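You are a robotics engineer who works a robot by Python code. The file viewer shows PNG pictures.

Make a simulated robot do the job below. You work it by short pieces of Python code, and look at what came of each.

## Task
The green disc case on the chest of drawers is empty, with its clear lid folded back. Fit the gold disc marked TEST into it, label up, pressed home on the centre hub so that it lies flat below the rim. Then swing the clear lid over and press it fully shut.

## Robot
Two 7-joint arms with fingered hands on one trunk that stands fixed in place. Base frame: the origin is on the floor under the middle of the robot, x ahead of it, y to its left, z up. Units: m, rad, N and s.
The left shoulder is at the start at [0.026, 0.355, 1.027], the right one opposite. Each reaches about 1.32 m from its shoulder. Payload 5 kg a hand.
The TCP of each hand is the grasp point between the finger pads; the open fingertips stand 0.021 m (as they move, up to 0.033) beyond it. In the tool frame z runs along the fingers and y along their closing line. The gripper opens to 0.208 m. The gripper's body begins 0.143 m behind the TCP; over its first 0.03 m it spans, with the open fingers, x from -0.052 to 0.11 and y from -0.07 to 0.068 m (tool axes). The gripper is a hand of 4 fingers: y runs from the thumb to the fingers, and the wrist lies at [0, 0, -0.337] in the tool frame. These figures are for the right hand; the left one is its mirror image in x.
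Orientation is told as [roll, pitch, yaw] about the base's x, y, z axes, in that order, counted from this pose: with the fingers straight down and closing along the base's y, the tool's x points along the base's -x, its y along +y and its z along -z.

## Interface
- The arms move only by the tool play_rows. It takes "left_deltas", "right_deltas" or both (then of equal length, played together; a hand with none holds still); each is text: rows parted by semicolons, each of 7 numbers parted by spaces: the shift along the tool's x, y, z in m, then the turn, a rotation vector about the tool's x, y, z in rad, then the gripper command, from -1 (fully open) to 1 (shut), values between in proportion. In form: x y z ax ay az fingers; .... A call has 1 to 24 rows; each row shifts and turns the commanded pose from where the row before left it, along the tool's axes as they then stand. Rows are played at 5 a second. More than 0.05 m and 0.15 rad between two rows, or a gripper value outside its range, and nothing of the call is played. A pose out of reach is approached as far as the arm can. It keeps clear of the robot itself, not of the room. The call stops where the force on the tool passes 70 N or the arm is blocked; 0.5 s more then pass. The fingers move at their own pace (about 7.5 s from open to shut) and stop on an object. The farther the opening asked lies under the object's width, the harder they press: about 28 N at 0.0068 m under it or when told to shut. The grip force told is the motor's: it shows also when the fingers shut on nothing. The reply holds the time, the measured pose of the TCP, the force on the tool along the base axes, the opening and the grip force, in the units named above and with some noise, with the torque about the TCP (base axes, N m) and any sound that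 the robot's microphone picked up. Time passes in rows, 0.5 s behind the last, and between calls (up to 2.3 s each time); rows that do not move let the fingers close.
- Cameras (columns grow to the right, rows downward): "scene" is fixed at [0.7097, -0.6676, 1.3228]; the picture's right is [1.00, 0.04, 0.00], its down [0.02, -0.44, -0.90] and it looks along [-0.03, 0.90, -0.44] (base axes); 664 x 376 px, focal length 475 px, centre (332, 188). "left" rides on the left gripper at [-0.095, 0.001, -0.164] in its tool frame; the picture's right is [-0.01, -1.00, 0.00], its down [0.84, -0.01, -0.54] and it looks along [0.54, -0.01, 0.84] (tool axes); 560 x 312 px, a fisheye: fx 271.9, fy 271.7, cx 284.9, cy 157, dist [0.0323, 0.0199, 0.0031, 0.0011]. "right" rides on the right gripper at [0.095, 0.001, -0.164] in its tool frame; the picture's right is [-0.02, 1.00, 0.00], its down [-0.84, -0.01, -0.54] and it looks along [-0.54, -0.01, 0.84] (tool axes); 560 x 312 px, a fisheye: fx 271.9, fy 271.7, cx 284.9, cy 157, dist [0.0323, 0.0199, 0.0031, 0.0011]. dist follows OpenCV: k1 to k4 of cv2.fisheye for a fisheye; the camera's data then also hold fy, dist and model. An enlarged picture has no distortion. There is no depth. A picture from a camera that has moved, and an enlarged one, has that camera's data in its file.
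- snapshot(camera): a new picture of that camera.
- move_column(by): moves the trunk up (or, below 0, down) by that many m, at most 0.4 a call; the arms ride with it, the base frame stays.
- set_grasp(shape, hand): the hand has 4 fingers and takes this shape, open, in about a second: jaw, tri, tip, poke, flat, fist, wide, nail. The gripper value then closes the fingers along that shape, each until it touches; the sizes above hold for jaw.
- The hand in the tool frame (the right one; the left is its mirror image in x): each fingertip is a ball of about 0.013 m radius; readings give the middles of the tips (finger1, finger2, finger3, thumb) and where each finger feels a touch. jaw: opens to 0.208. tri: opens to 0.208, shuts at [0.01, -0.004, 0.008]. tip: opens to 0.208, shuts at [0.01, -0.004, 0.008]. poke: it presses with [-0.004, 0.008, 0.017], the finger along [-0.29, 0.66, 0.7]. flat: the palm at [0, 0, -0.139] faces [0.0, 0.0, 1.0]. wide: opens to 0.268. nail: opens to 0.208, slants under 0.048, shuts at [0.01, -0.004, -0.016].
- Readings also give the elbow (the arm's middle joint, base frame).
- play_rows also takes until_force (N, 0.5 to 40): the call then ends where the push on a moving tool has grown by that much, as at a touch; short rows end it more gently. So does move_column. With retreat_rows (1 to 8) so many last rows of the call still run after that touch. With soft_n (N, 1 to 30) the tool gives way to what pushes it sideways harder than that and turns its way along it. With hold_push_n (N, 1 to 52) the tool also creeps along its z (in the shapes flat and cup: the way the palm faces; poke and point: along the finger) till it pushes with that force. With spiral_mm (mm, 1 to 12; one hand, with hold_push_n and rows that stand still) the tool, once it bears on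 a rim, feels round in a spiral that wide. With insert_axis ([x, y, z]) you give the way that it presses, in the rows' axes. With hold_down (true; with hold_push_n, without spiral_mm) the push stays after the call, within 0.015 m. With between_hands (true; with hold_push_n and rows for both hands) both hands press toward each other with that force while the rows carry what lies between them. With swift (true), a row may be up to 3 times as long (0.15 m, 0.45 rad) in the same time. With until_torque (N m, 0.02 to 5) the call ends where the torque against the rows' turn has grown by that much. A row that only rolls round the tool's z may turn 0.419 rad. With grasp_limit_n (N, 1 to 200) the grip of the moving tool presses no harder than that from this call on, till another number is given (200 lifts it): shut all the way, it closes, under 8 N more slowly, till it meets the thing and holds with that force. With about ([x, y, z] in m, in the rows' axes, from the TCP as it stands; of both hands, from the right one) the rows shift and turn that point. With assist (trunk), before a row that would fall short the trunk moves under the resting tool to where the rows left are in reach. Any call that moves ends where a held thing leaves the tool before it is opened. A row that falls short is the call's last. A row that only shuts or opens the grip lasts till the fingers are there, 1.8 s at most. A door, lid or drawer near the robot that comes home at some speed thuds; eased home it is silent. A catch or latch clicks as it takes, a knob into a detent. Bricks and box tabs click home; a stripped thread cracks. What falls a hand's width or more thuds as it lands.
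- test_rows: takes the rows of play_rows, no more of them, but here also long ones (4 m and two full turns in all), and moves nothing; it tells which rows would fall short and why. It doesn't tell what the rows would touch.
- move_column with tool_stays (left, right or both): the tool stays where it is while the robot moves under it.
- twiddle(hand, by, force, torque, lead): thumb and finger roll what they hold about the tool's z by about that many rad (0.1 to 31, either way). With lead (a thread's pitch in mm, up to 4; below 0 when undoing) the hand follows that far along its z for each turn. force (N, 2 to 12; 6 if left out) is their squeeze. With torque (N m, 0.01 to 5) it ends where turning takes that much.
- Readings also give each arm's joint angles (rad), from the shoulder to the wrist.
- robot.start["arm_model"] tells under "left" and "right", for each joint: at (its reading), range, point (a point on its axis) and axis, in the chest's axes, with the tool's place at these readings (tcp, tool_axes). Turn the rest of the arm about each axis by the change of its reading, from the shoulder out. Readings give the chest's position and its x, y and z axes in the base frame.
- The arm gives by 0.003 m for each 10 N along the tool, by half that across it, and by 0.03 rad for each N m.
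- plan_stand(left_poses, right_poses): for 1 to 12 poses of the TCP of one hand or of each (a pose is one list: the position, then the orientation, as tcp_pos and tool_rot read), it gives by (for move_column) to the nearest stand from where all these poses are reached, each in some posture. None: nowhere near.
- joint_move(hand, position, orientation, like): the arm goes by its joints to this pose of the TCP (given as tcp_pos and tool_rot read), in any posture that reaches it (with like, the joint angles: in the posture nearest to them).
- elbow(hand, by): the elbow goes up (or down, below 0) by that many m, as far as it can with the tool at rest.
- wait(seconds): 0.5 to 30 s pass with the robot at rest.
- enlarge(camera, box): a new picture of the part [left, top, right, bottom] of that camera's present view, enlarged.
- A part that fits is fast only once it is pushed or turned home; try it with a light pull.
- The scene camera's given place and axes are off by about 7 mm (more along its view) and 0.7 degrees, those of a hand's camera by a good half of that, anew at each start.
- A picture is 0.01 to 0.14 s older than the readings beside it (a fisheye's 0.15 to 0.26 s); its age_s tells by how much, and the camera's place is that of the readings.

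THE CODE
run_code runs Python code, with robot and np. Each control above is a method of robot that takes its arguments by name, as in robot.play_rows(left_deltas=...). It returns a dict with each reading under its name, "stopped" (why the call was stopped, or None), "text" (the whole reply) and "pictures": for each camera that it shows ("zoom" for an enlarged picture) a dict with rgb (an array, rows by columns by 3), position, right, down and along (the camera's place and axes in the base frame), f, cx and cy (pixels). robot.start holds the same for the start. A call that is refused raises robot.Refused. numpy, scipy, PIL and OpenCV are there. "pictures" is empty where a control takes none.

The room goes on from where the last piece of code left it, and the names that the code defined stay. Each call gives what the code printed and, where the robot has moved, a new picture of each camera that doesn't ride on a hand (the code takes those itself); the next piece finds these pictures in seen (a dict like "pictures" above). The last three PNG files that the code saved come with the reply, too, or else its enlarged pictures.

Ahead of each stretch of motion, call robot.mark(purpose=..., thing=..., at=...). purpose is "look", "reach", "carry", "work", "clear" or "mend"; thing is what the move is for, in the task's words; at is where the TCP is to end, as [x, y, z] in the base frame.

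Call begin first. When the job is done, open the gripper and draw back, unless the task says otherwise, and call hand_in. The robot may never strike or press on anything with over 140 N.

Request:
begin()

```text
The code runs in /workdir/runs/start0.
t: 0.0
left_tcp_pos: [0.75, 0.4449, 1.0925]
left_tool_rot: [0.0, 0.0, 0.212]
left_force: [-0.4, -0.9, 0.0]
left_moment: [0.0, -0.01, -0.01]
left_opening: 0.2078
left_gripper_force: 0.2
left_shape: jaw
left_fingertips: [[-0.0289, 0.1171, 0.0072], [0.0294, 0.1169, 0.0081], [0.0288, -0.117, 0.0078], [-0.0289, -0.1171, 0.0082]]
left_joint angles: [2.089, 0.716, -1.545, 1.269, -1.299, 2.011, -0.738]
left_elbow: [0.3865, 0.6624, 1.223]
right_tcp_pos: [0.649, -0.1863, 1.1206]
right_tool_rot: [0.003, -0.001, 0.214]
right_force: [0.3, 0.5, 0.1]
right_moment: [-0.01, -0.03, 0.03]
right_opening: 0.2079
right_gripper_force: 0.1
right_shape: jaw
right_fingertips: [[0.0291, 0.1159, 0.009], [-0.0293, 0.1157, 0.0087], [-0.0294, -0.1158, 0.0088], [0.0284, -0.1174, 0.0084]]
right_joint angles: [2.075, 0.473, -1.381, 1.473, -1.148, 1.997, 2.494]
right_elbow: [0.4395, -0.5555, 1.2494]
trunk travel left (down, up): [-0.405, 0.216]
chest position: [0.0072, -0.0001, 1.026]
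chest axes: [[0.9997, 0.0, -0.0244], [0.0, 1.0, 0.0], [0.0244, 0.0, 0.9997]]
at 0 s; pictures: scene
```

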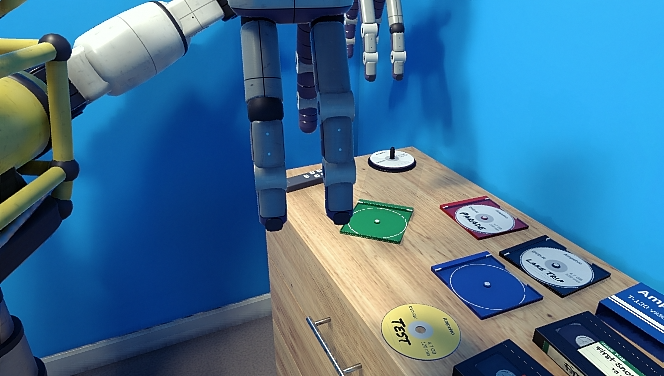

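```python
from PIL import Image
import json
print(robot.start.keys())
sc=robot.start['pictures']['scene']
print({k:v for k,v in sc.items() if k!='rgb'})
def save(p,name,s=1):
    im=Image.fromarray(np.asarray(p['rgb']).astype(np.uint8))
    if s!=1: im=im.resize((int(im.width*s),int(im.height*s)),Image.LANCZOS)
    im.save(name)
r=robot.enlarge(camera='scene',box=[320,170,440,260]); zg=r['pictures']['zoom']; save(zg,'zg.png'); print({k:v for k,v in zg.items() if k!='rgb'}, zg['rgb'].shape)
r=robot.enlarge(camera='scene',box=[360,285,480,375]); zd=r['pictures']['zoom']; save(zd,'zd.png')
save(sc,'sc.png',2)
print(robot.start['arm_model'])
```

```text
dict_keys(['stopped', 'text', 't', 'left_tcp_pos', 'left_tool_rot', 'left_force', 'left_moment', 'left_opening', 'left_gripper_force', 'left_shape', 'left_fingertips', 'left_joint angles', 'left_elbow', 'right_tcp_pos', 'right_tool_rot', 'right_force', 'right_moment', 'right_opening', 'right_gripper_force', 'right_shape', 'right_fingertips', 'right_joint angles', 'right_elbow', 'trunk travel left (down, up)', 'chest position', 'chest axes', 'pictures', 'arm_model'])
{'position': array([ 0.7097, -0.6676,  1.3228]), 'right': array([0.9993, 0.0385, 0.    ]), 'down': array([ 0.0171, -0.4436, -0.8961]), 'along': array([-0.0345,  0.8954, -0.4439]), 'f': 474.8, 'cx': 332.0, 'cy': 188.0, 'age_s': 0.113}
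{'position': array([ 0.7097, -0.6676,  1.3228]), 'right': array([0.9993, 0.0385, 0.    ]), 'down': array([ 0.0171, -0.4436, -0.8961]), 'along': array([-0.0345,  0.8954, -0.4439]), 'f': 1983.8, 'cx': 131.5, 'cy': 75.2, 'age_s': 0.113} (376, 664, 3)
{'left': {'at': [2.08968, 0.71471, -1.54462, 1.26833, -1.29905, 2.00992, -0.73862], 'range': [[-1.15192, 2.96706], [-0.40143, 2.56563], [-2.56563, 2.56563], [0.03491, 2.51327], [-2.86234, 2.86234], [-2.00713, 2.00713], [-3.00197, 3.00197]], 'point': [[0.02, 0.2686, 0.0], [0.02, 0.3553, 0.0], [0.1203, 0.4555, 0.0573], [0.375, 0.6612, 0.2038], [0.5014, 0.6138, 0.2799], [0.7336, 0.4456, 0.4217], [0.735, 0.4456, 0.3668]], 'axis': [[0.0, -1.0, 0.0], [-0.4958, 0.0, 0.8684], [-0.6559, -0.6554, -0.3745], [0.5106, -0.0198, -0.8596], [-0.7261, 0.5255, -0.4434], [0.5807, 0.814, 0.014], [-0.0246, 0.0004, 0.9997]], 'slides': [False, False, False, False, False, False, False], 'tcp': [0.7419, 0.4455, 0.0847], 'tool_axes': [[-0.9772, -0.2108, -0.0239], [-0.2108, 0.9775, -0.0056], [0.0246, -0.0004, -0.9997]]}, 'right': {'at': [2.07589, 0.47316, -1.37986, 1.47358, -1.14808, 1.99683, 2.49408], 'range': [[-1.15192, 2.96706], [-0.40143, 2.56563], [-2.56563, 2.56563], [0.03491, 2.51327], [-2.86234, 2.86234], [-2.00713, 2.00713], [-3.00197, 3.00197]], 'point': [[0.02, -0.2686, 0.0], [0.02, -0.3553, 0.0], [0.1391, -0.425, 0.0658], [0.4281, -0.5551, 0.2337], [0.5122, -0.4508, 0.3119], [0.6318, -0.1867, 0.4471], [0.6331, -0.1867, 0.3921]], 'axis': [[0.0, -1.0, 0.0], [0.4839, 0.0, -0.8751], [0.779, -0.4557, 0.4307], [-0.5508, -0.1689, 0.8174], [0.3739, 0.8256, 0.4226], [-0.9065, 0.4217, -0.0218], [0.0242, 0.0003, -0.9997]], 'slides': [False, False, False, False, False, False, False], 'tcp': [0.6399, -0.1866, 0.11], 'tool_axes': [[-0.9773, -0.2106, -0.0237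], [-0.2106, 0.9776, -0.0048], [0.0242, 0.0003, -0.9997]]}}
at 0 s; pictures: zg.png, zd.png, sc.png
```

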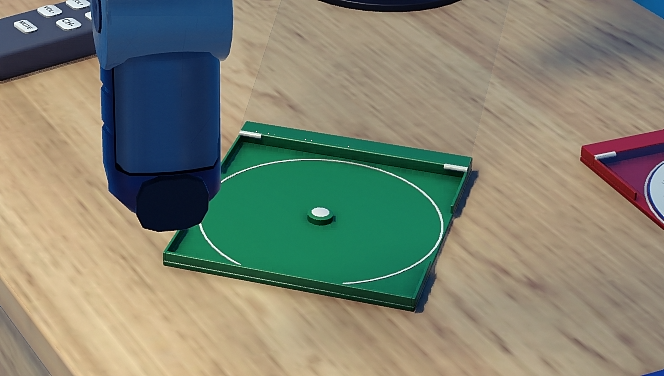

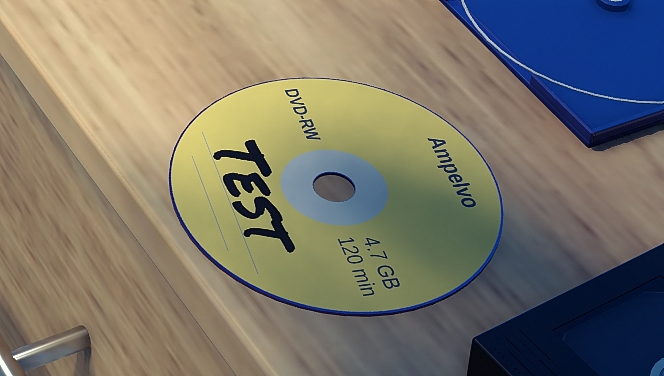

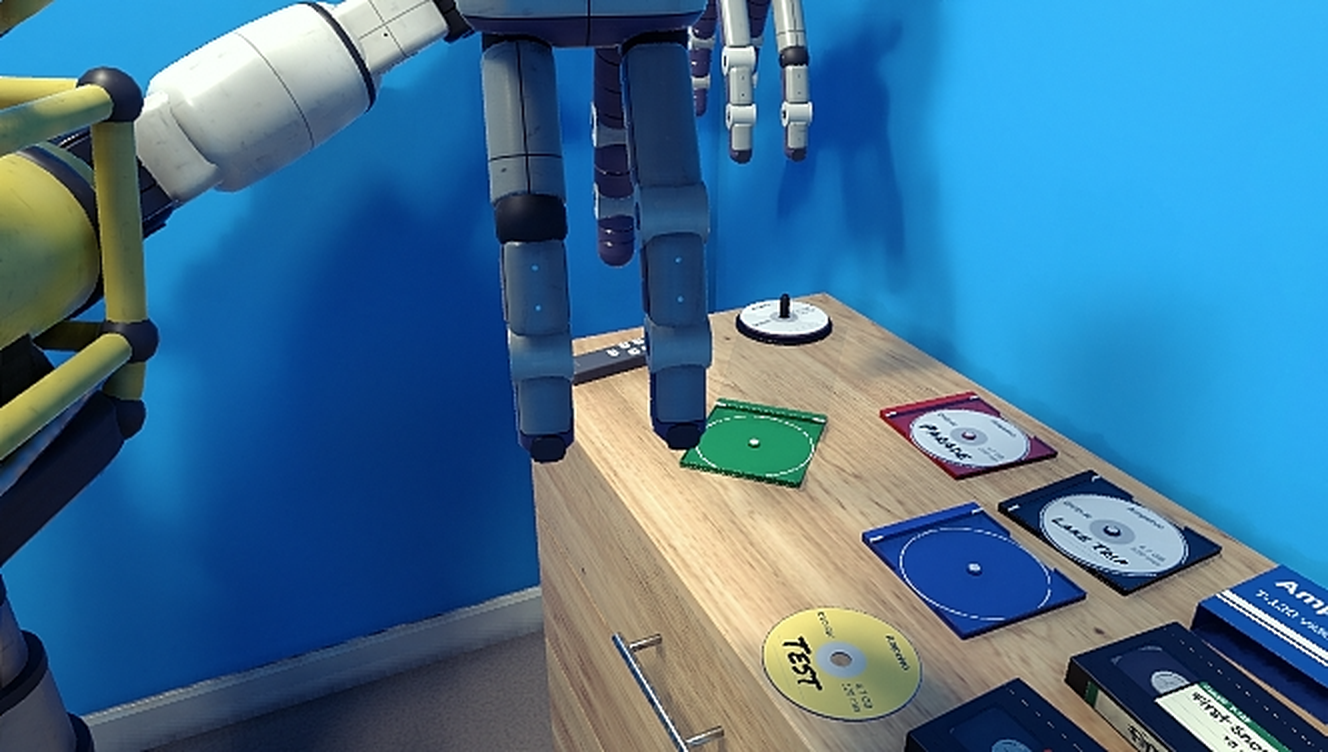

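```python
L0=robot.snapshot(camera='left')['pictures']['left']
R0=robot.snapshot(camera='right')['pictures']['right']
for p in (L0,R0): print({k:v for k,v in p.items() if k!='rgb'})
save(L0,'L0.png',2); save(R0,'R0.png',2)
r=robot.enlarge(camera='scene',box=[300,130,460,250]); zg2=r['pictures']['zoom']; save(zg2,'zg2.png',2)
```

```text
{'position': array([0.8431, 0.4683, 1.2575]), 'right': array([ 0.2241, -0.9746,  0.0026]), 'down': array([-0.8206, -0.1873,  0.54  ]), 'along': array([-0.5258, -0.1231, -0.8417]), 'f': 271.9, 'cx': 284.9, 'cy': 157.0, 'fy': 271.7, 'dist': array([0.0323, 0.0199, 0.0031, 0.0011]), 'model': 'fisheye', 'age_s': 0.219}
{'position': array([ 0.5547, -0.2064,  1.2848]), 'right': array([-0.1952,  0.9807, -0.0018]), 'down': array([0.8262, 0.1655, 0.5385]), 'along': array([ 0.5284,  0.1037, -0.8426]), 'f': 271.9, 'cx': 284.9, 'cy': 157.0, 'fy': 271.7, 'dist': array([0.0323, 0.0199, 0.0031, 0.0011]), 'model': 'fisheye', 'age_s': 0.193}
at 0 s; pictures: L0.png, R0.png, zg2.png
```

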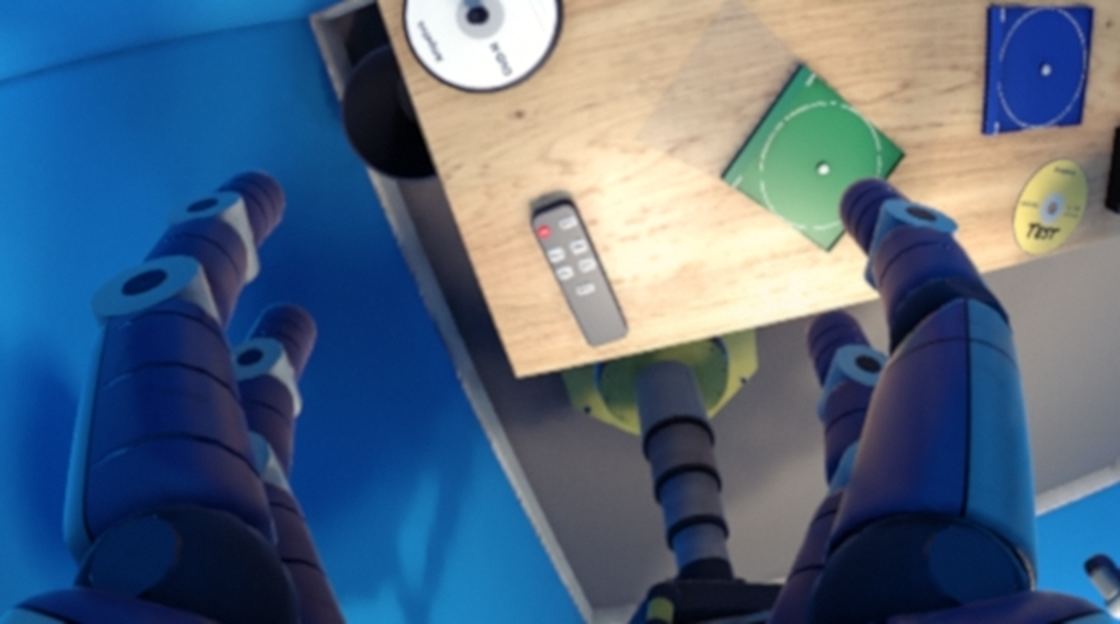

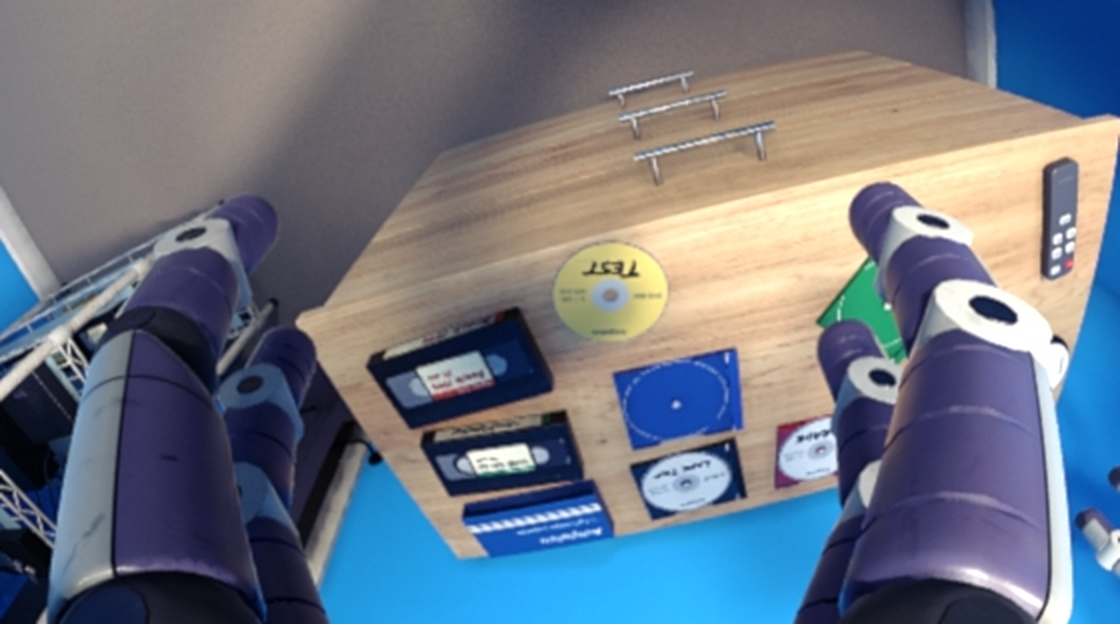

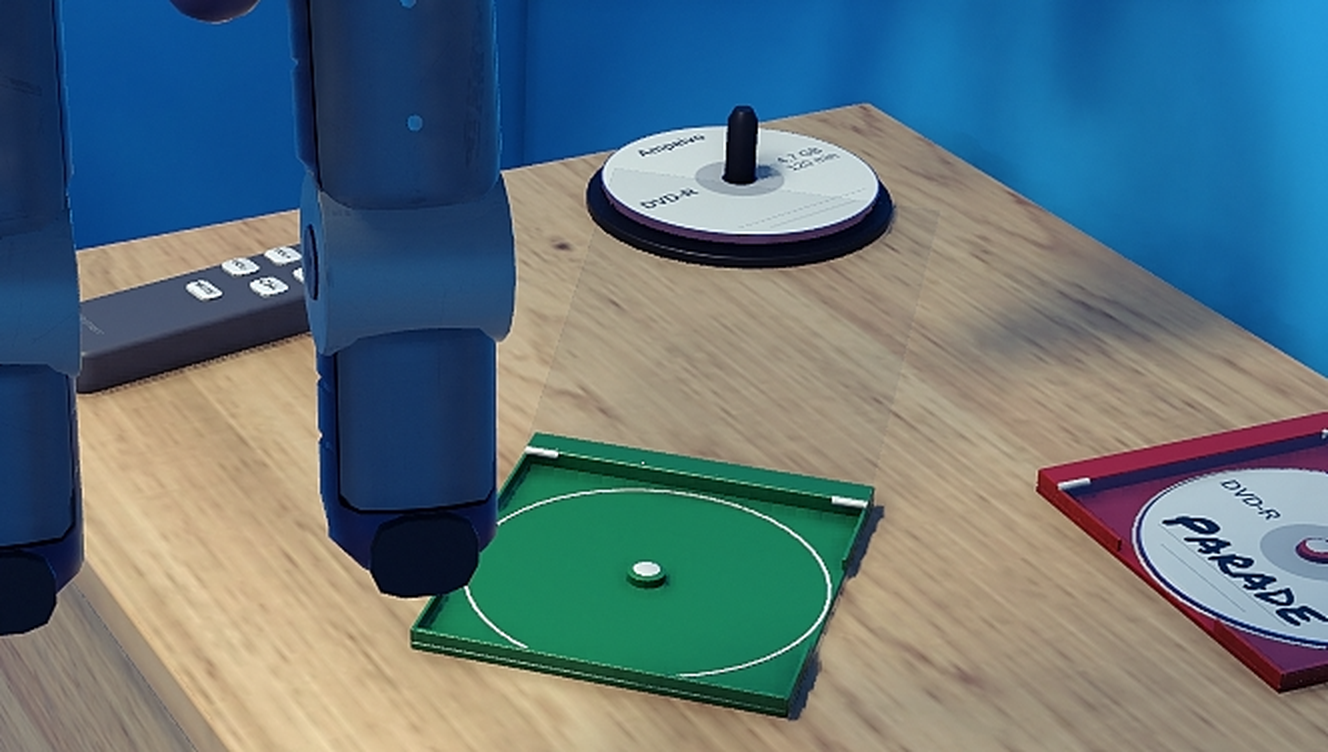

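```python
def zoom(cam,box,name=None,s=1):
    p=robot.enlarge(camera=cam,box=[int(b) for b in box])['pictures']['zoom']
    if name: save(p,name,s)
    return p
zLg=zoom('left',[305,0,465,130],'zLg.png',2)
zRd=zoom('right',[265,105,345,185],'zRd.png',2)
zLd=zoom('left',[490,70,560,140],'zLd.png',2)
for p in (zLg,zRd,zLd): print({k:v for k,v in p.items() if k!='rgb'}, p['rgb'].shape)
```

```text
{'position': array([0.8431, 0.4683, 1.2575]), 'right': array([ 0.2241, -0.9746,  0.0026]), 'down': array([-0.8206, -0.1873,  0.54  ]), 'along': array([-0.5258, -0.1231, -0.8417]), 'f': 715.8, 'cx': -53.2, 'cy': 582.9, 'age_s': 0.219} (560, 560, 3)
{'position': array([ 0.5547, -0.2064,  1.2848]), 'right': array([-0.1952,  0.9807, -0.0018]), 'down': array([0.8262, 0.1655, 0.5385]), 'along': array([ 0.5284,  0.1037, -0.8426]), 'f': 1859.0, 'cx': 137.9, 'cy': 364.7, 'age_s': 0.193} (560, 560, 3)
{'position': array([0.8431, 0.4683, 1.2575]), 'right': array([ 0.2241, -0.9746,  0.0026]), 'down': array([-0.8206, -0.1873,  0.54  ]), 'along': array([-0.5258, -0.1231, -0.8417]), 'f': 949.6, 'cx': -862.6, 'cy': 540.6, 'age_s': 0.219} (560, 560, 3)
at 0 s; pictures: zLg.png, zRd.png, zLd.png
```

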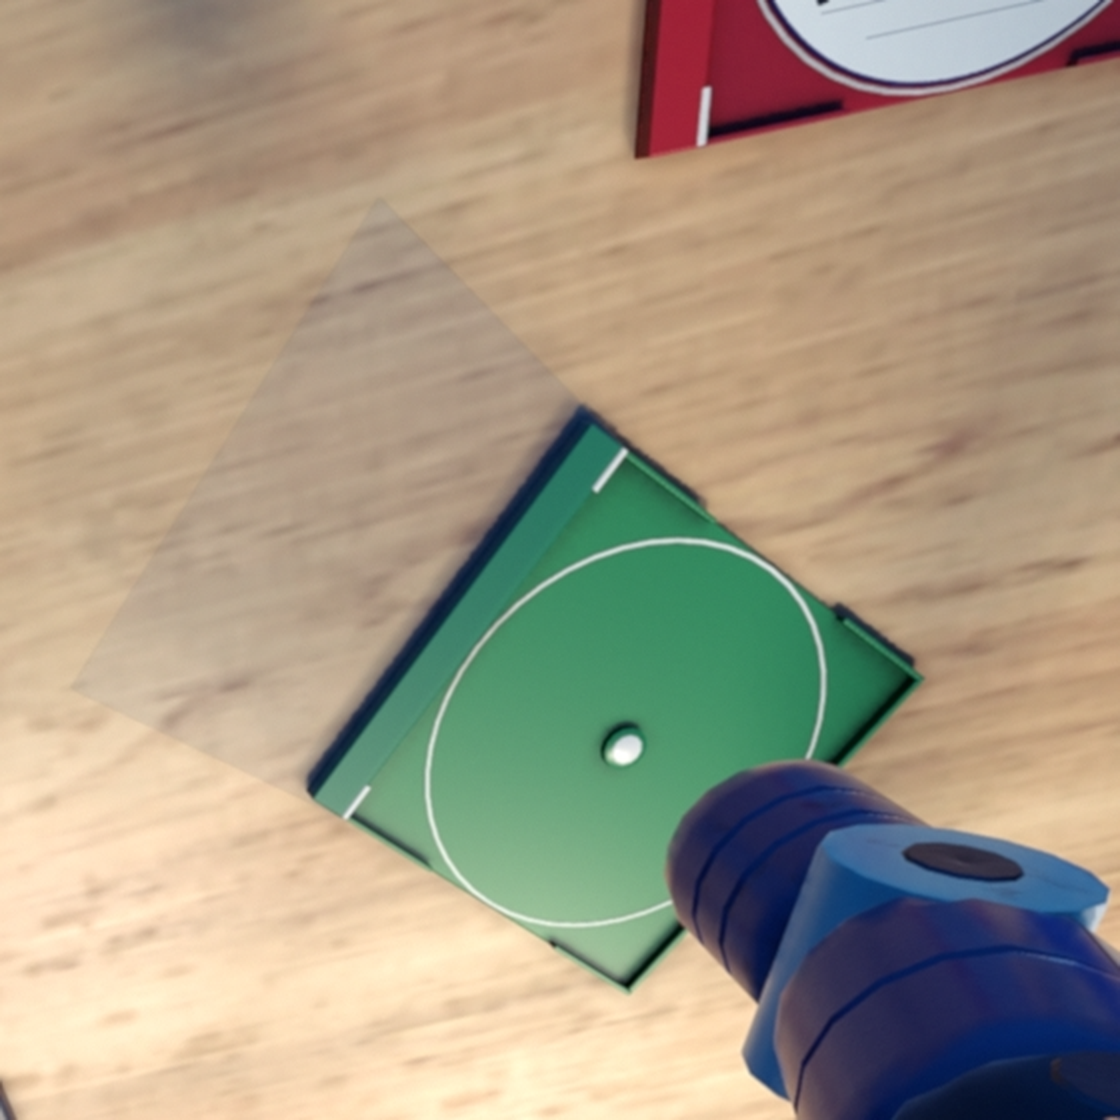

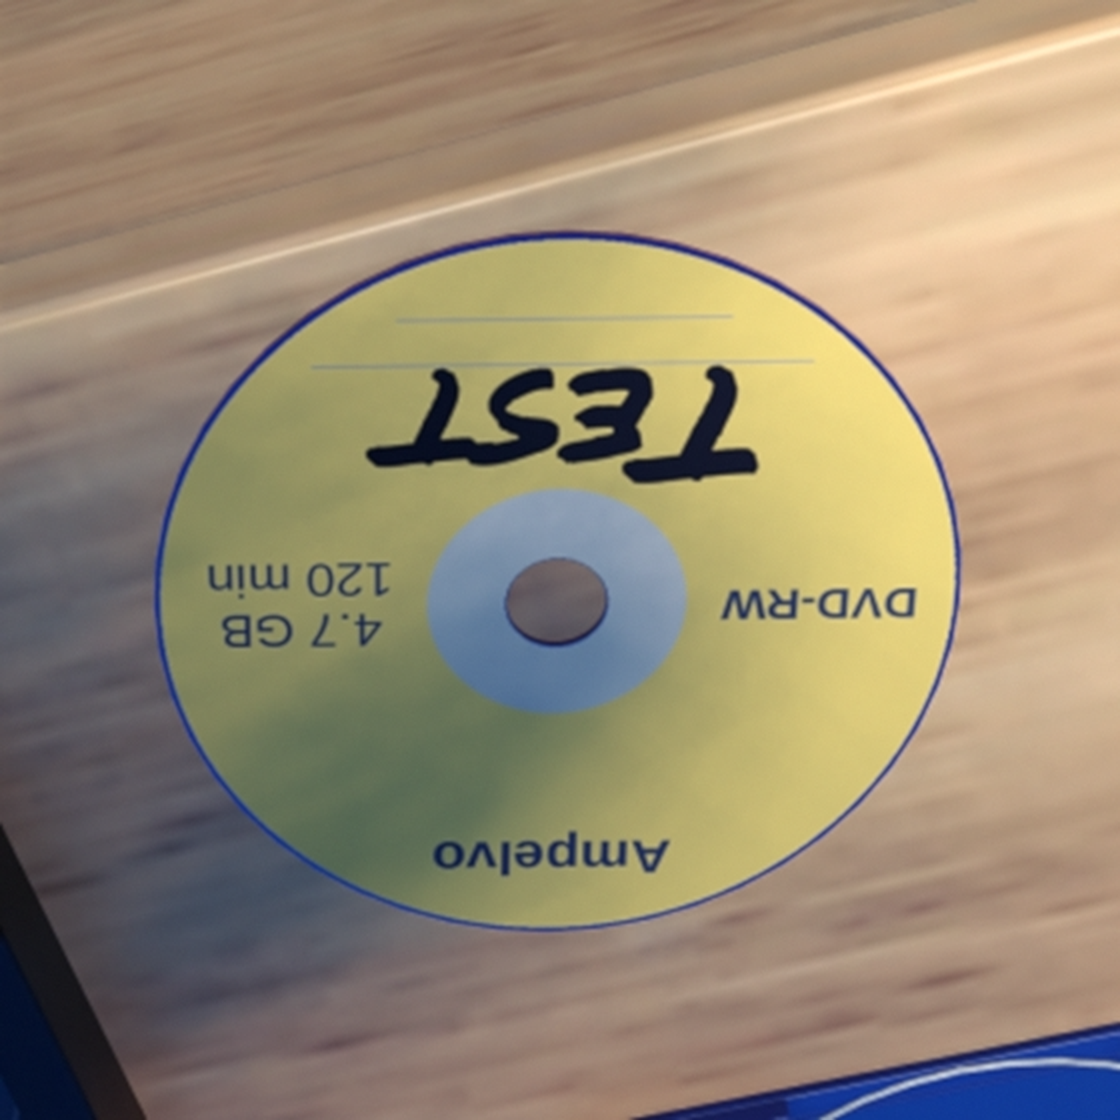

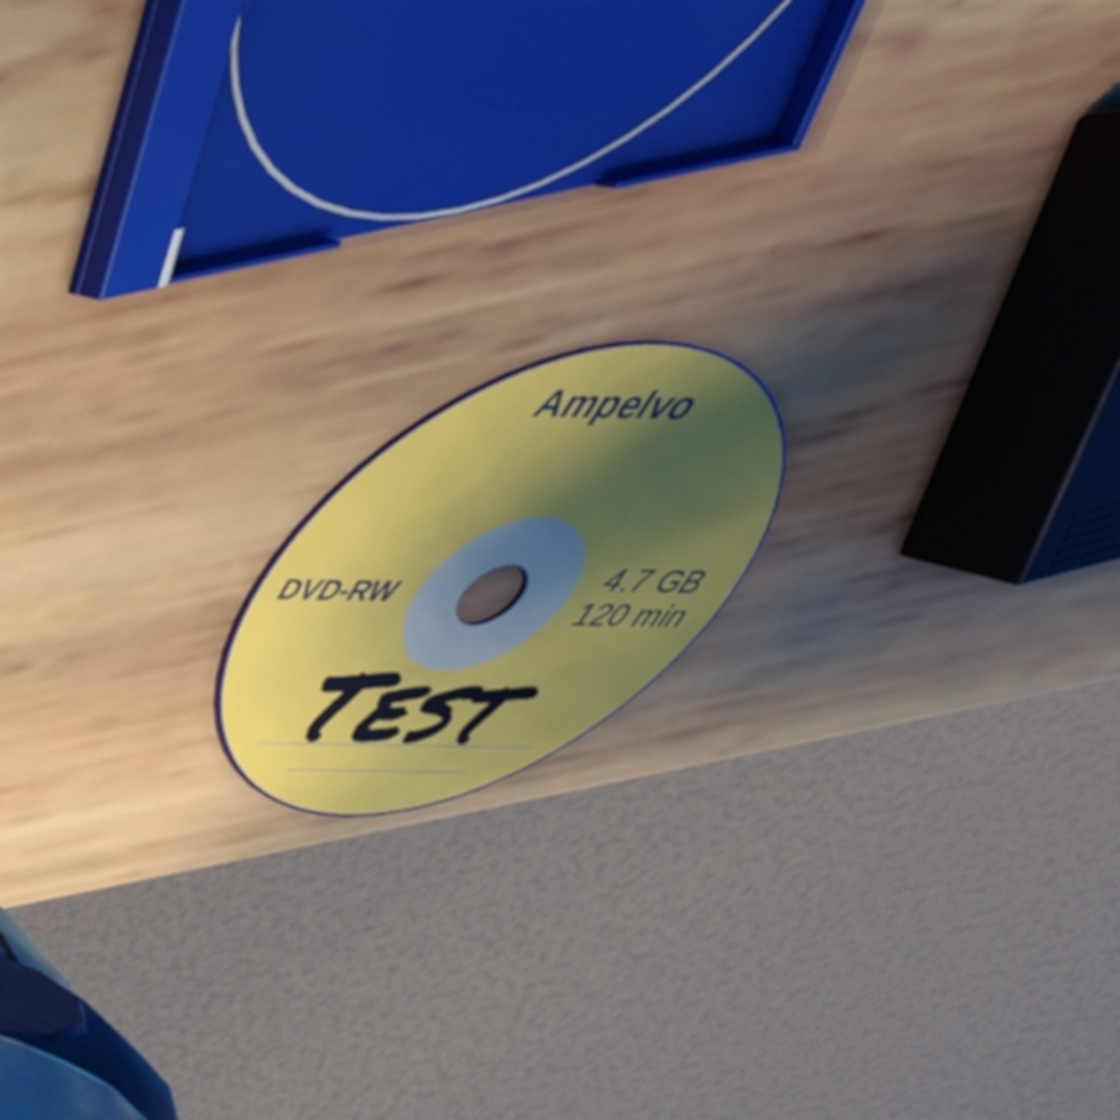

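```python
import cv2
def ray(p,u,v):
    if p.get('model')=='fisheye':
        K=np.array([[p['f'],0,p['cx']],[0,p['fy'],p['cy']],[0,0,1]])
        xy=cv2.fisheye.undistortPoints(np.array([[[u,v]]],float),K,np.array(p['dist'],float))[0,0]
    else: xy=[(u-p['cx'])/p['f'],(v-p['cy'])/p['f']]
    d=np.array(p['along'])+xy[0]*np.array(p['right'])+xy[1]*np.array(p['down'])
    return np.array(p['position']),d/np.linalg.norm(d)
def tri(obs):
    A=np.zeros((3,3));b=np.zeros(3);rs=[ray(*o) for o in obs]
    for o,d in rs:
        M=np.eye(3)-np.outer(d,d);A+=M;b+=M@o
    X=np.linalg.solve(A,b)
    return X,[round(float(np.linalg.norm(np.cross(X-o,d))),4) for o,d in rs]
def onz(p,u,v,z):
    o,d=ray(p,u,v);return o+d*(z-o[2])/d[2]
def proj(p,X):
    d=np.array(X)-p['position'];x,y,z=d@p['right'],d@p['down'],d@p['along']
    if p.get('model')=='fisheye':
        r=np.hypot(x,y);th=np.arctan2(r,z);k=p['dist'];td=th*(1+k[0]*th**2+k[1]*th**4+k[2]*th**6+k[3]*th**8)
        return np.array([p['cx']+p['f']*td*x/r,p['cy']+p['fy']*td*y/r])
    return np.array([p['cx']+p['f']*x/z,p['cy']+p['f']*y/z])
np.set_printoptions(precision=4,suppress=True,linewidth=150)
print('disc',tri([(zRd,278,300.5),(zLd,246,297),(zd,334,186.5)]))
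print('disc LR',tri([(zRd,278,300.5),(zLd,246,297)]))
print('hub',tri([(zLg,313,373.5),(zg,320.5,212)]))
print('far right top',tri([(zLg,296,211),(zg,472.5,157)]))
print('far left top',tri([(zLg,156,397),(zg,247,122)]))
print('near right top',tri([(zLg,462,339),(zg,415,298)]))
print('near left top',tri([(zLg,315,497),(zg,163,253)]))
print('lid R',tri([(zLg,190,99),(zg2,469,105)]))
print('lid L?',tri([(zLg,36,343),(zg2,311,79)]))
```

```text
disc (array([ 0.823 , -0.1056,  0.8006]), [0.0059, 0.0067, 0.0029])
disc LR (array([ 0.8227, -0.1075,  0.7977]), [0.0059, 0.0059])
hub (array([0.7695, 0.214 , 0.81  ]), [0.0031, 0.0031])
far right top (array([0.8514, 0.269 , 0.8132]), [0.0045, 0.0045])
far left top (array([0.7337, 0.3055, 0.8134]), [0.0025, 0.0025])
near right top (array([0.8098, 0.135 , 0.8096]), [0.0038, 0.0038])
near left top (array([0.691 , 0.1709, 0.8101]), [0.002, 0.002])
lid R (array([0.8808, 0.3648, 0.879 ]), [0.0047, 0.0047])
lid L? (array([0.7652, 0.4016, 0.8841]), [0.0035, 0.0035])
at 0 s; pictures: none, as the robot has not moved
```

```python
zf=zoom('scene',[245,170,365,240],'zf.png',2)
zf2=zoom('right',[405,75,485,155],'zf2.png',2)
zf3=zoom('right',[75,80,155,160],'zf3.png',2)
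```

```text
at 0 s; pictures: zf.png, zf2.png, zf3.png
```

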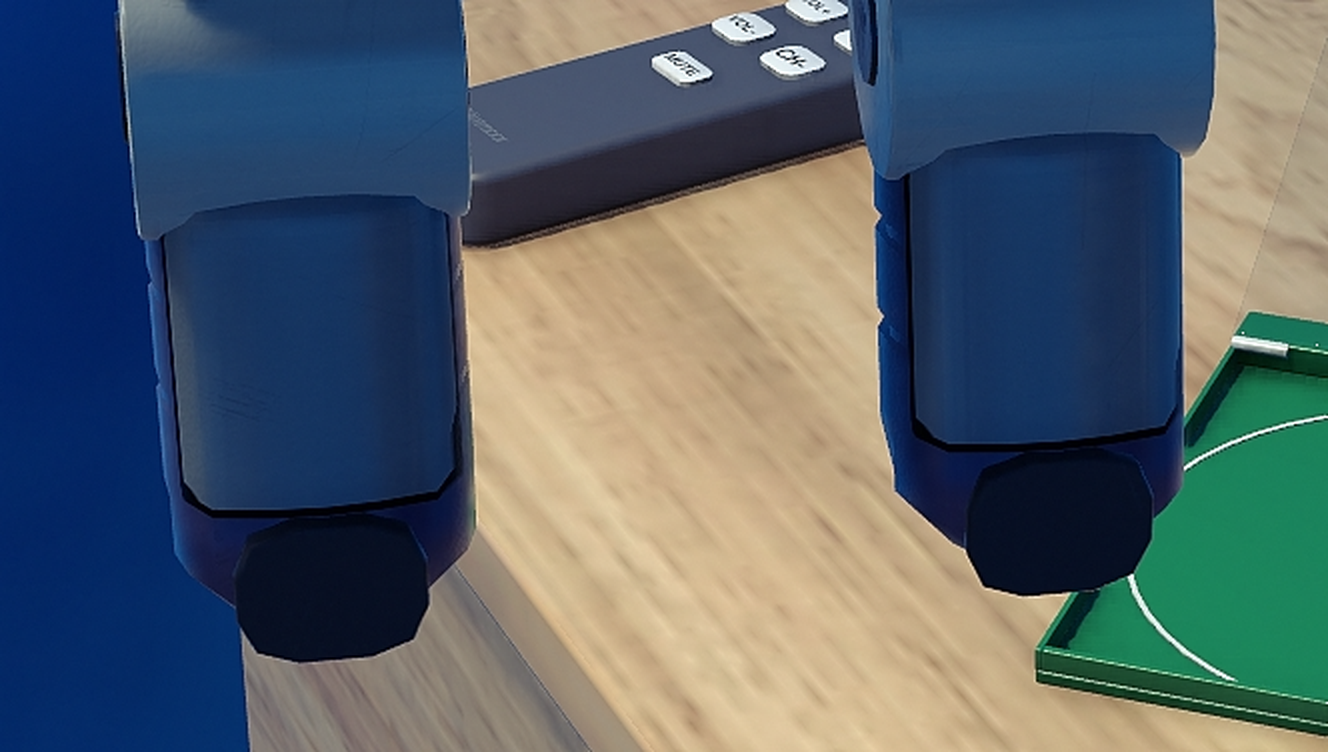

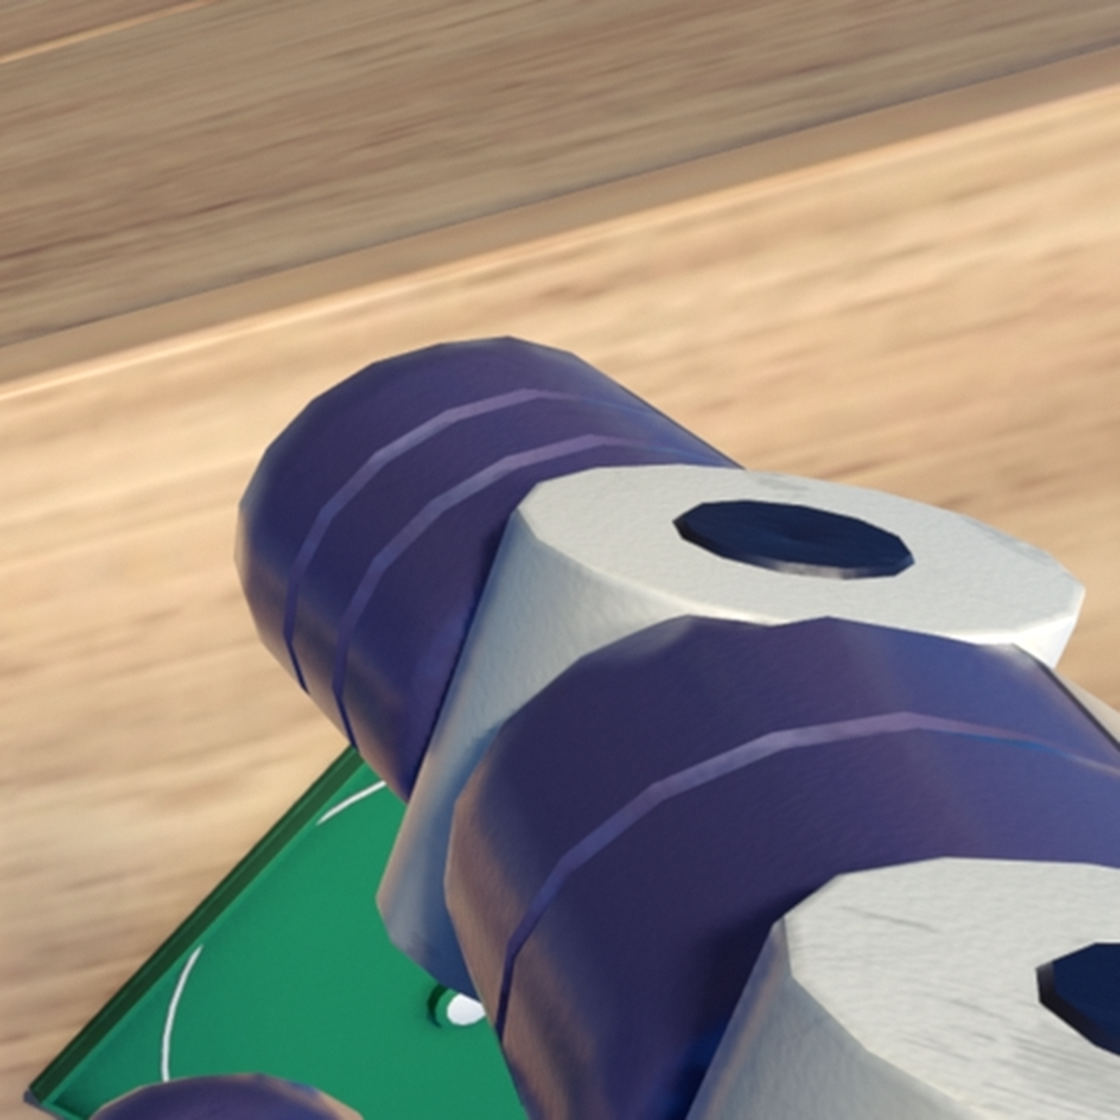

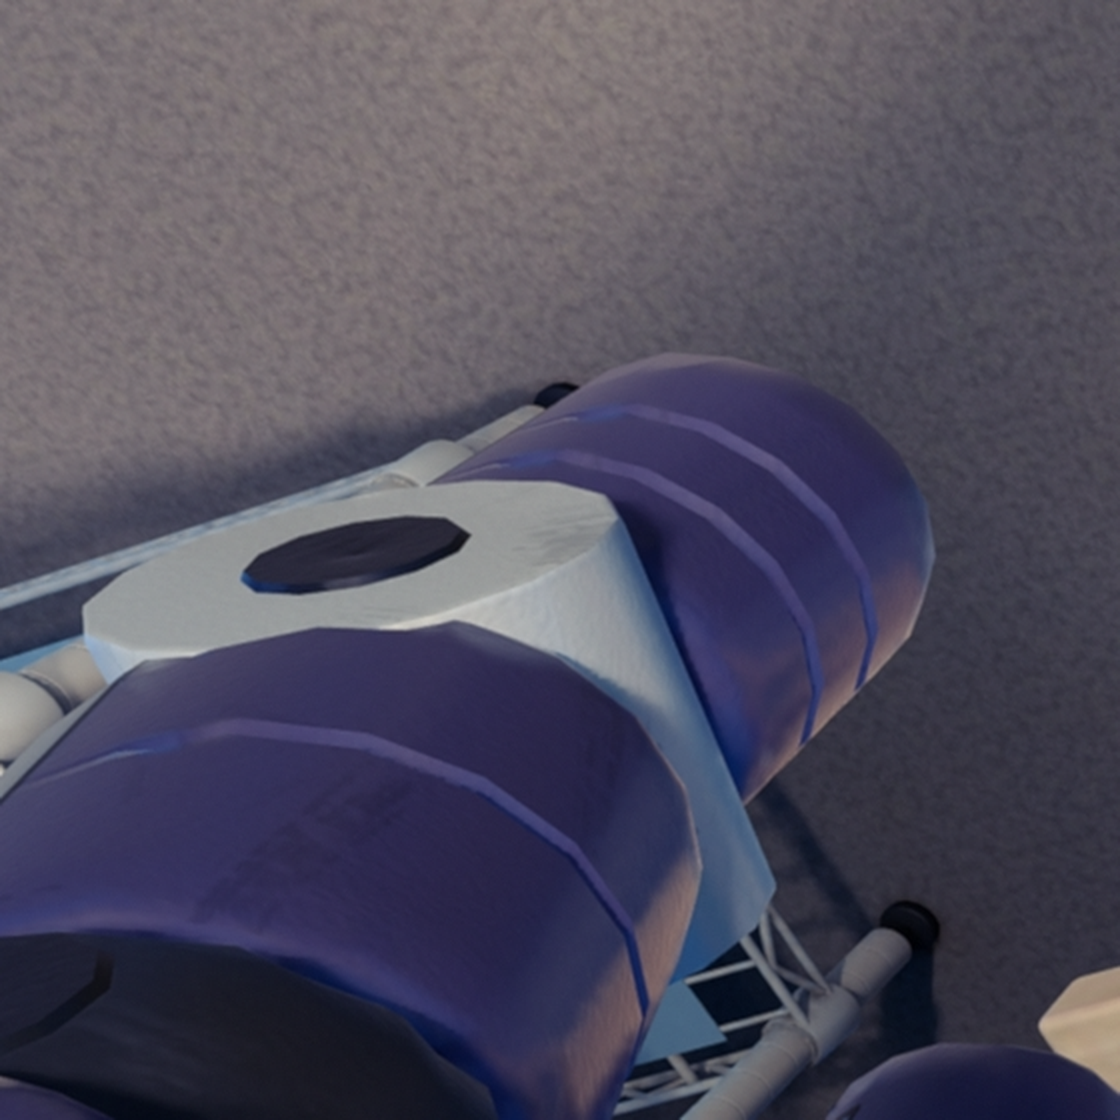

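```python
def projN(p,X):
    d=X-np.array(p['position']);x,y,z=d@p['right'],d@p['down'],d@p['along']
    if p.get('model')=='fisheye':
        r=np.hypot(x,y);th=np.arctan2(r,z);k=p['dist'];td=th*(1+k[0]*th**2+k[1]*th**4+k[2]*th**6+k[3]*th**8)
        return np.stack([p['cx']+p['f']*td*x/r,p['cy']+p['fy']*td*y/r],-1)
    return np.stack([p['cx']+p['f']*x/z,p['cy']+p['f']*y/z],-1)
def topview(p,z,x0,x1,y0,y1,res=0.001,grid=0.05):
    xs=np.arange(x0,x1,res);ys=np.arange(y1,y0,-res)
    X,Y=np.meshgrid(xs,ys);uv=projN(p,np.stack([X,Y,np.full_like(X,z)],-1)).astype(np.float32)
    im=cv2.remap(np.ascontiguousarray(p['rgb']).astype(np.uint8),uv[...,0],uv[...,1],cv2.INTER_CUBIC)
    if grid:
        for g in np.arange(np.ceil(x0/grid)*grid,x1,grid):
            c=int(round((g-x0)/res));im[::4,c:c+1]=(255,0,0);cv2.putText(im,'%.2f'%g,(c+2,12),0,0.4,(255,255,255),1)
        for g in np.arange(np.ceil(y0/grid)*grid,y1,grid):
            c=int(round((y1-g)/res));im[c:c+1,::4]=(255,0,0);cv2.putText(im,'%.2f'%g,(2,c-2),0,0.4,(255,255,255),1)
    return im
ims=[topview(p,0.80,0.5,1.1,-0.45,0.6) for p in (sc,R0,L0)]
Image.fromarray(np.hstack(ims)).save('top.png')
zc1=zoom('scene',[335,190,420,250],'zc1.png',2)
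zb=zoom('scene',[425,245,550,325],'zb.png',2)
```

```text
at 0 s; pictures: top.png, zc1.png, zb.png
```

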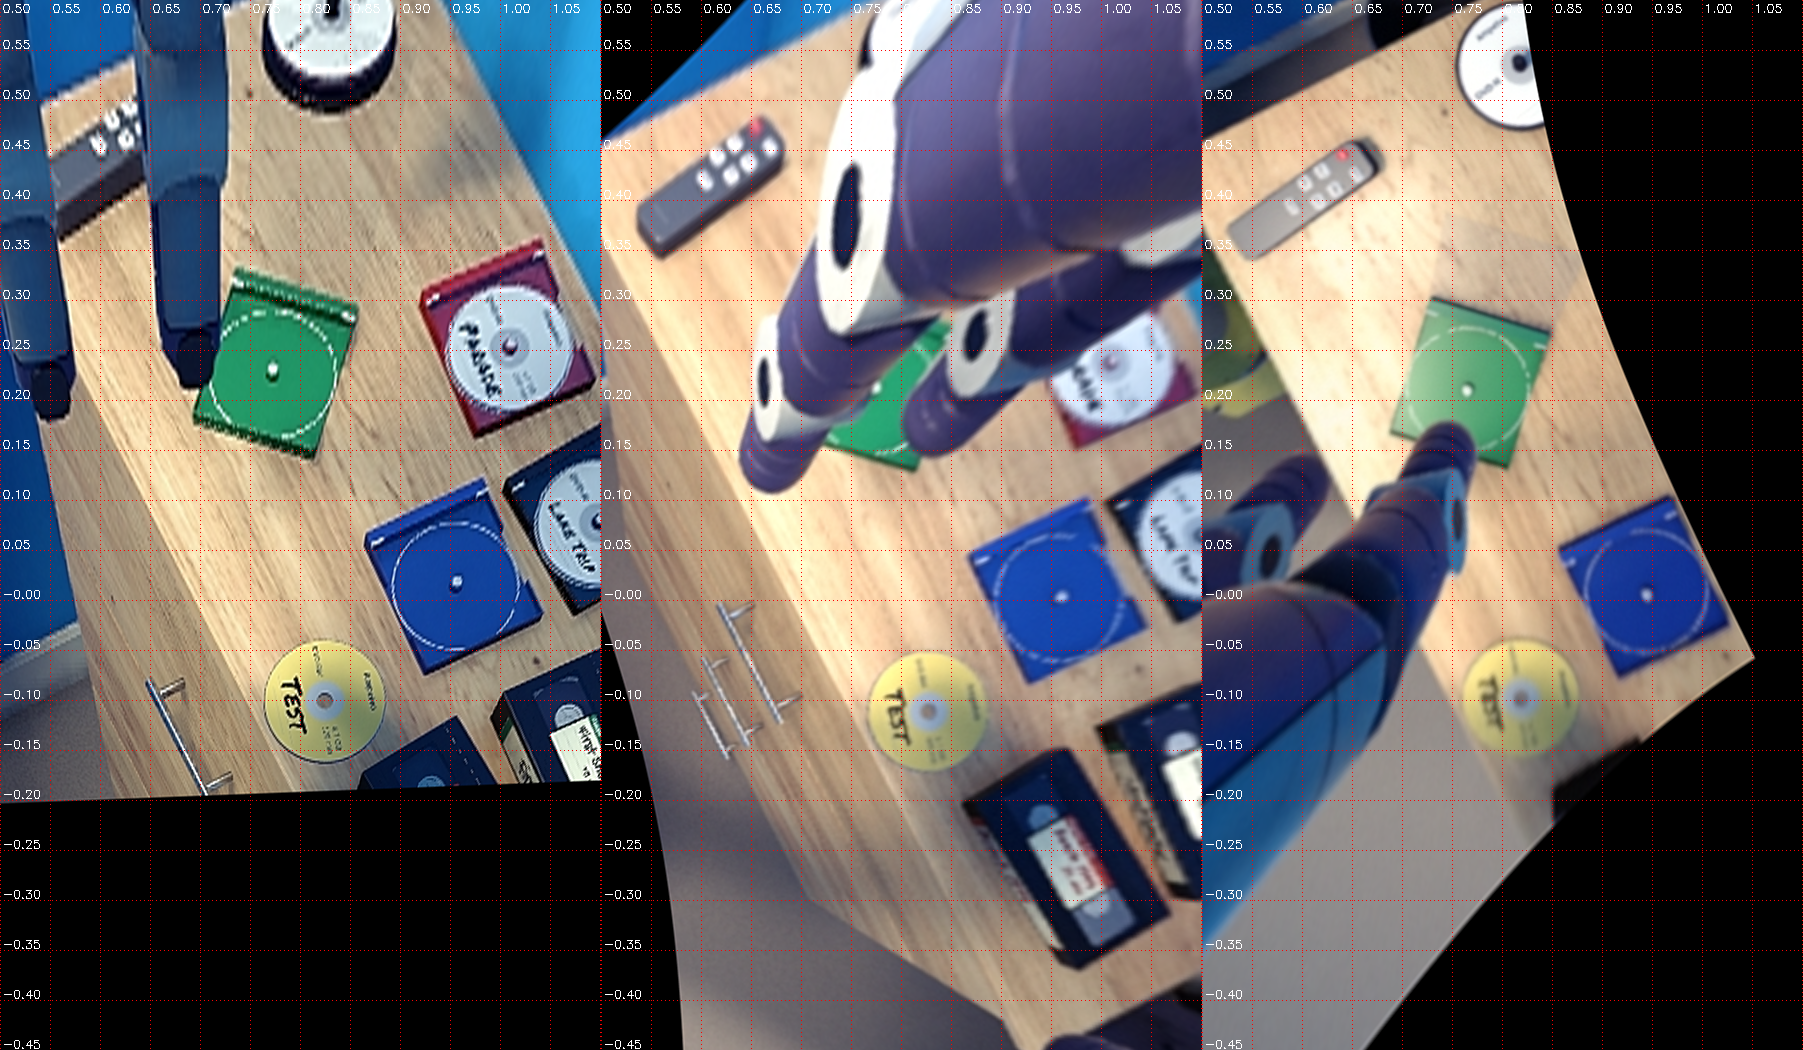

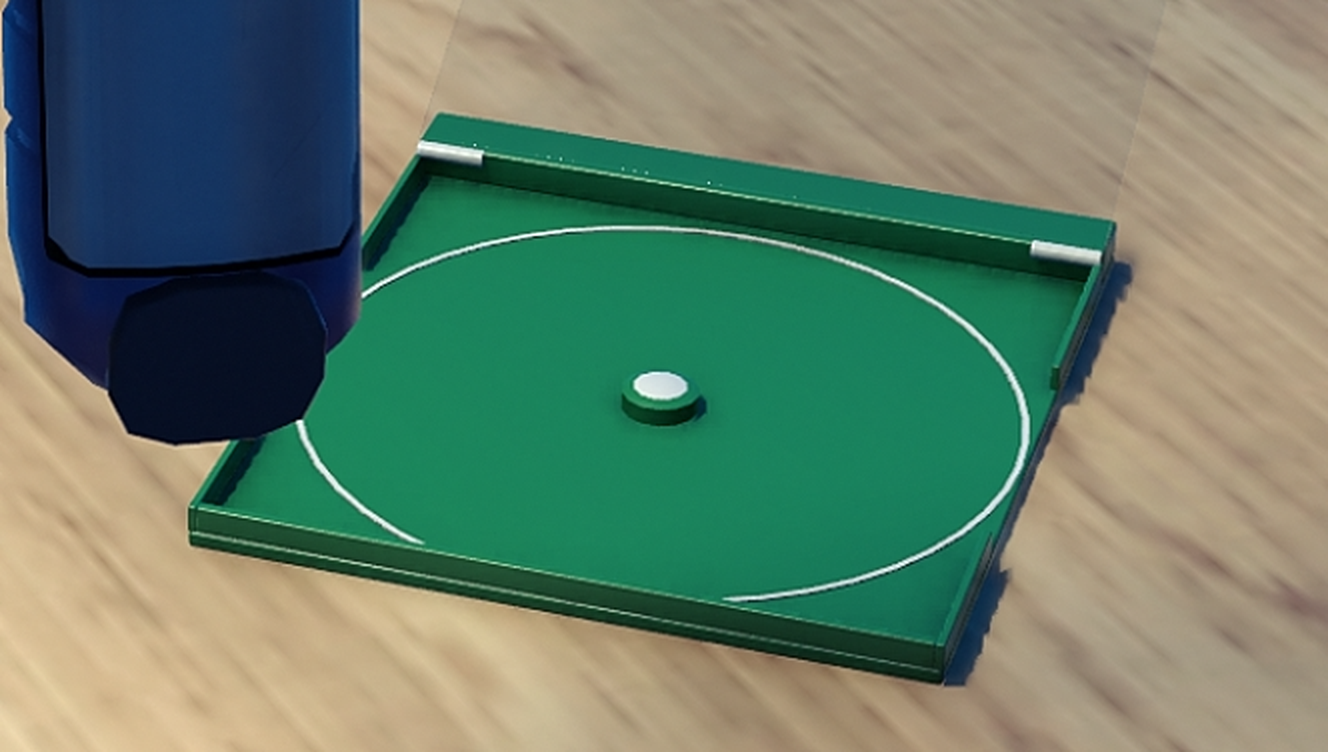

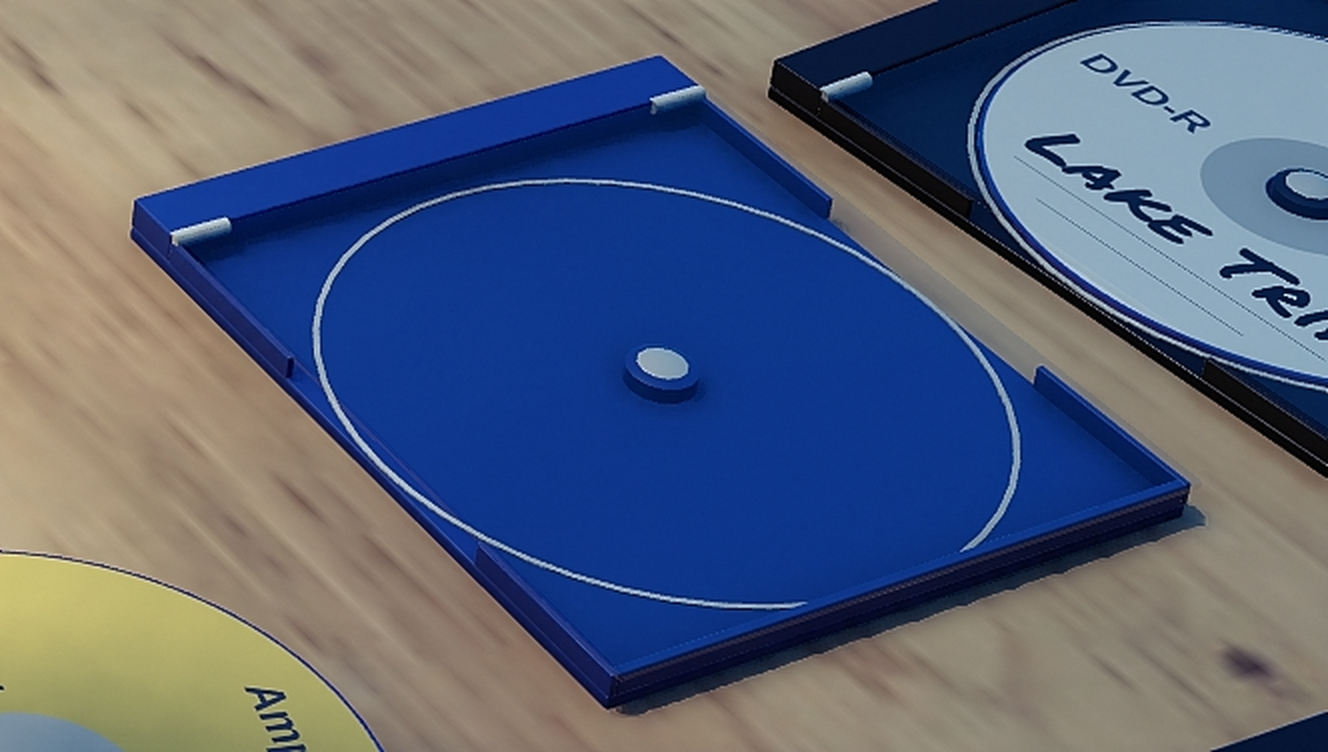

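```python
from scipy.optimize import least_squares
from scipy.spatial.transform import Rotation as Rot, Slerp
from scipy.ndimage import map_coordinates
def rim_pts(p,c,z,r0=0.052,r1=0.068,n=120):
    # boundary where yellow label ends
    im=np.asarray(p['rgb']).astype(float); yel=(im[...,0]+im[...,1])/2-im[...,2]
    out=[]
    for a in np.linspace(0,2*np.pi,n,endpoint=False):
        rr=np.linspace(r0,r1,400); X=np.stack([c[0]+rr*np.cos(a),c[1]+rr*np.sin(a),np.full_like(rr,z)],-1)
        uv=projN(p,X)
        if uv.min()<1 or uv[:,0].max()>im.shape[1]-2 or uv[:,1].max()>im.shape[0]-2: continue
        v=map_coordinates(im[...,1],[uv[:,1],uv[:,0]],order=1)
        from scipy.ndimage import gaussian_filter1d
        g=gaussian_filter1d(v,4,order=1); i=np.argmin(g); out.append(uv[i])
    return np.array(out)
def fitcirc(P):
    f=lambda q:np.hypot(P[:,0]-q[0],P[:,1]-q[1])-q[2]
    s=least_squares(f,[P[:,0].mean(),P[:,1].mean(),0.06],loss='cauchy',f_scale=0.0002);return s.x,np.median(abs(s.fun))
for p,uv in ((zRd,(278,300.5)),(zLd,(246,297)),(zd,(334,186.5))):
    c=onz(p,*uv,0.801); pts=rim_pts(p,c,0.801); P=np.array([onz(p,*q,0.801) for q in pts]); print(c,fitcirc(P))
# edge
def edge(p,a,b,c,z=0.80):
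    A=onz(p,*a,z);B=onz(p,*b,z);t=(B-A)/np.linalg.norm(B-A)
    if t[1]<0:t=-t
    n=np.array([t[1],-t[0],0]);print(A,B,'yaw',np.arctan2(n[1],n[0]),'disc centre inside by',(c-A)@n)
edge(zRd,(0,164),(559,13),onz(zRd,278,300.5,0.8012))
edge(zLd,(5,454),(559,338),onz(zLd,246,297,0.8012))
edge(R0,(150,160),(558,60.5),onz(zRd,278,300.5,0.8012))
```

```text
[ 0.8272 -0.1098  0.801 ] (array([ 0.8274, -0.1098,  0.0601]), np.float64(8.692085701837368e-05))
[ 0.818  -0.0983  0.801 ] (array([ 0.8179, -0.0979,  0.0585]), np.float64(0.00010779700444296658))
[ 0.8247 -0.1024  0.801 ] (array([ 0.8246, -0.1023,  0.0602]), np.float64(0.00011613020066016458))
[ 0.7989 -0.1994  0.8   ] [ 0.7229 -0.0553  0.8   ] yaw 0.48536546723557966 disc centre inside by 0.06665931034700241
[ 0.7163 -0.0447  0.8   ] [ 0.8358 -0.272   0.8   ] yaw 0.483924750732227 disc centre inside by 0.06523815021832179
[ 0.9278 -0.4499  0.8   ] [0.4694 0.4288 0.8   ] yaw 0.4808711664276747 disc centre inside by 0.06800098498681784
at 0 s; pictures: none, as the robot has not moved
```

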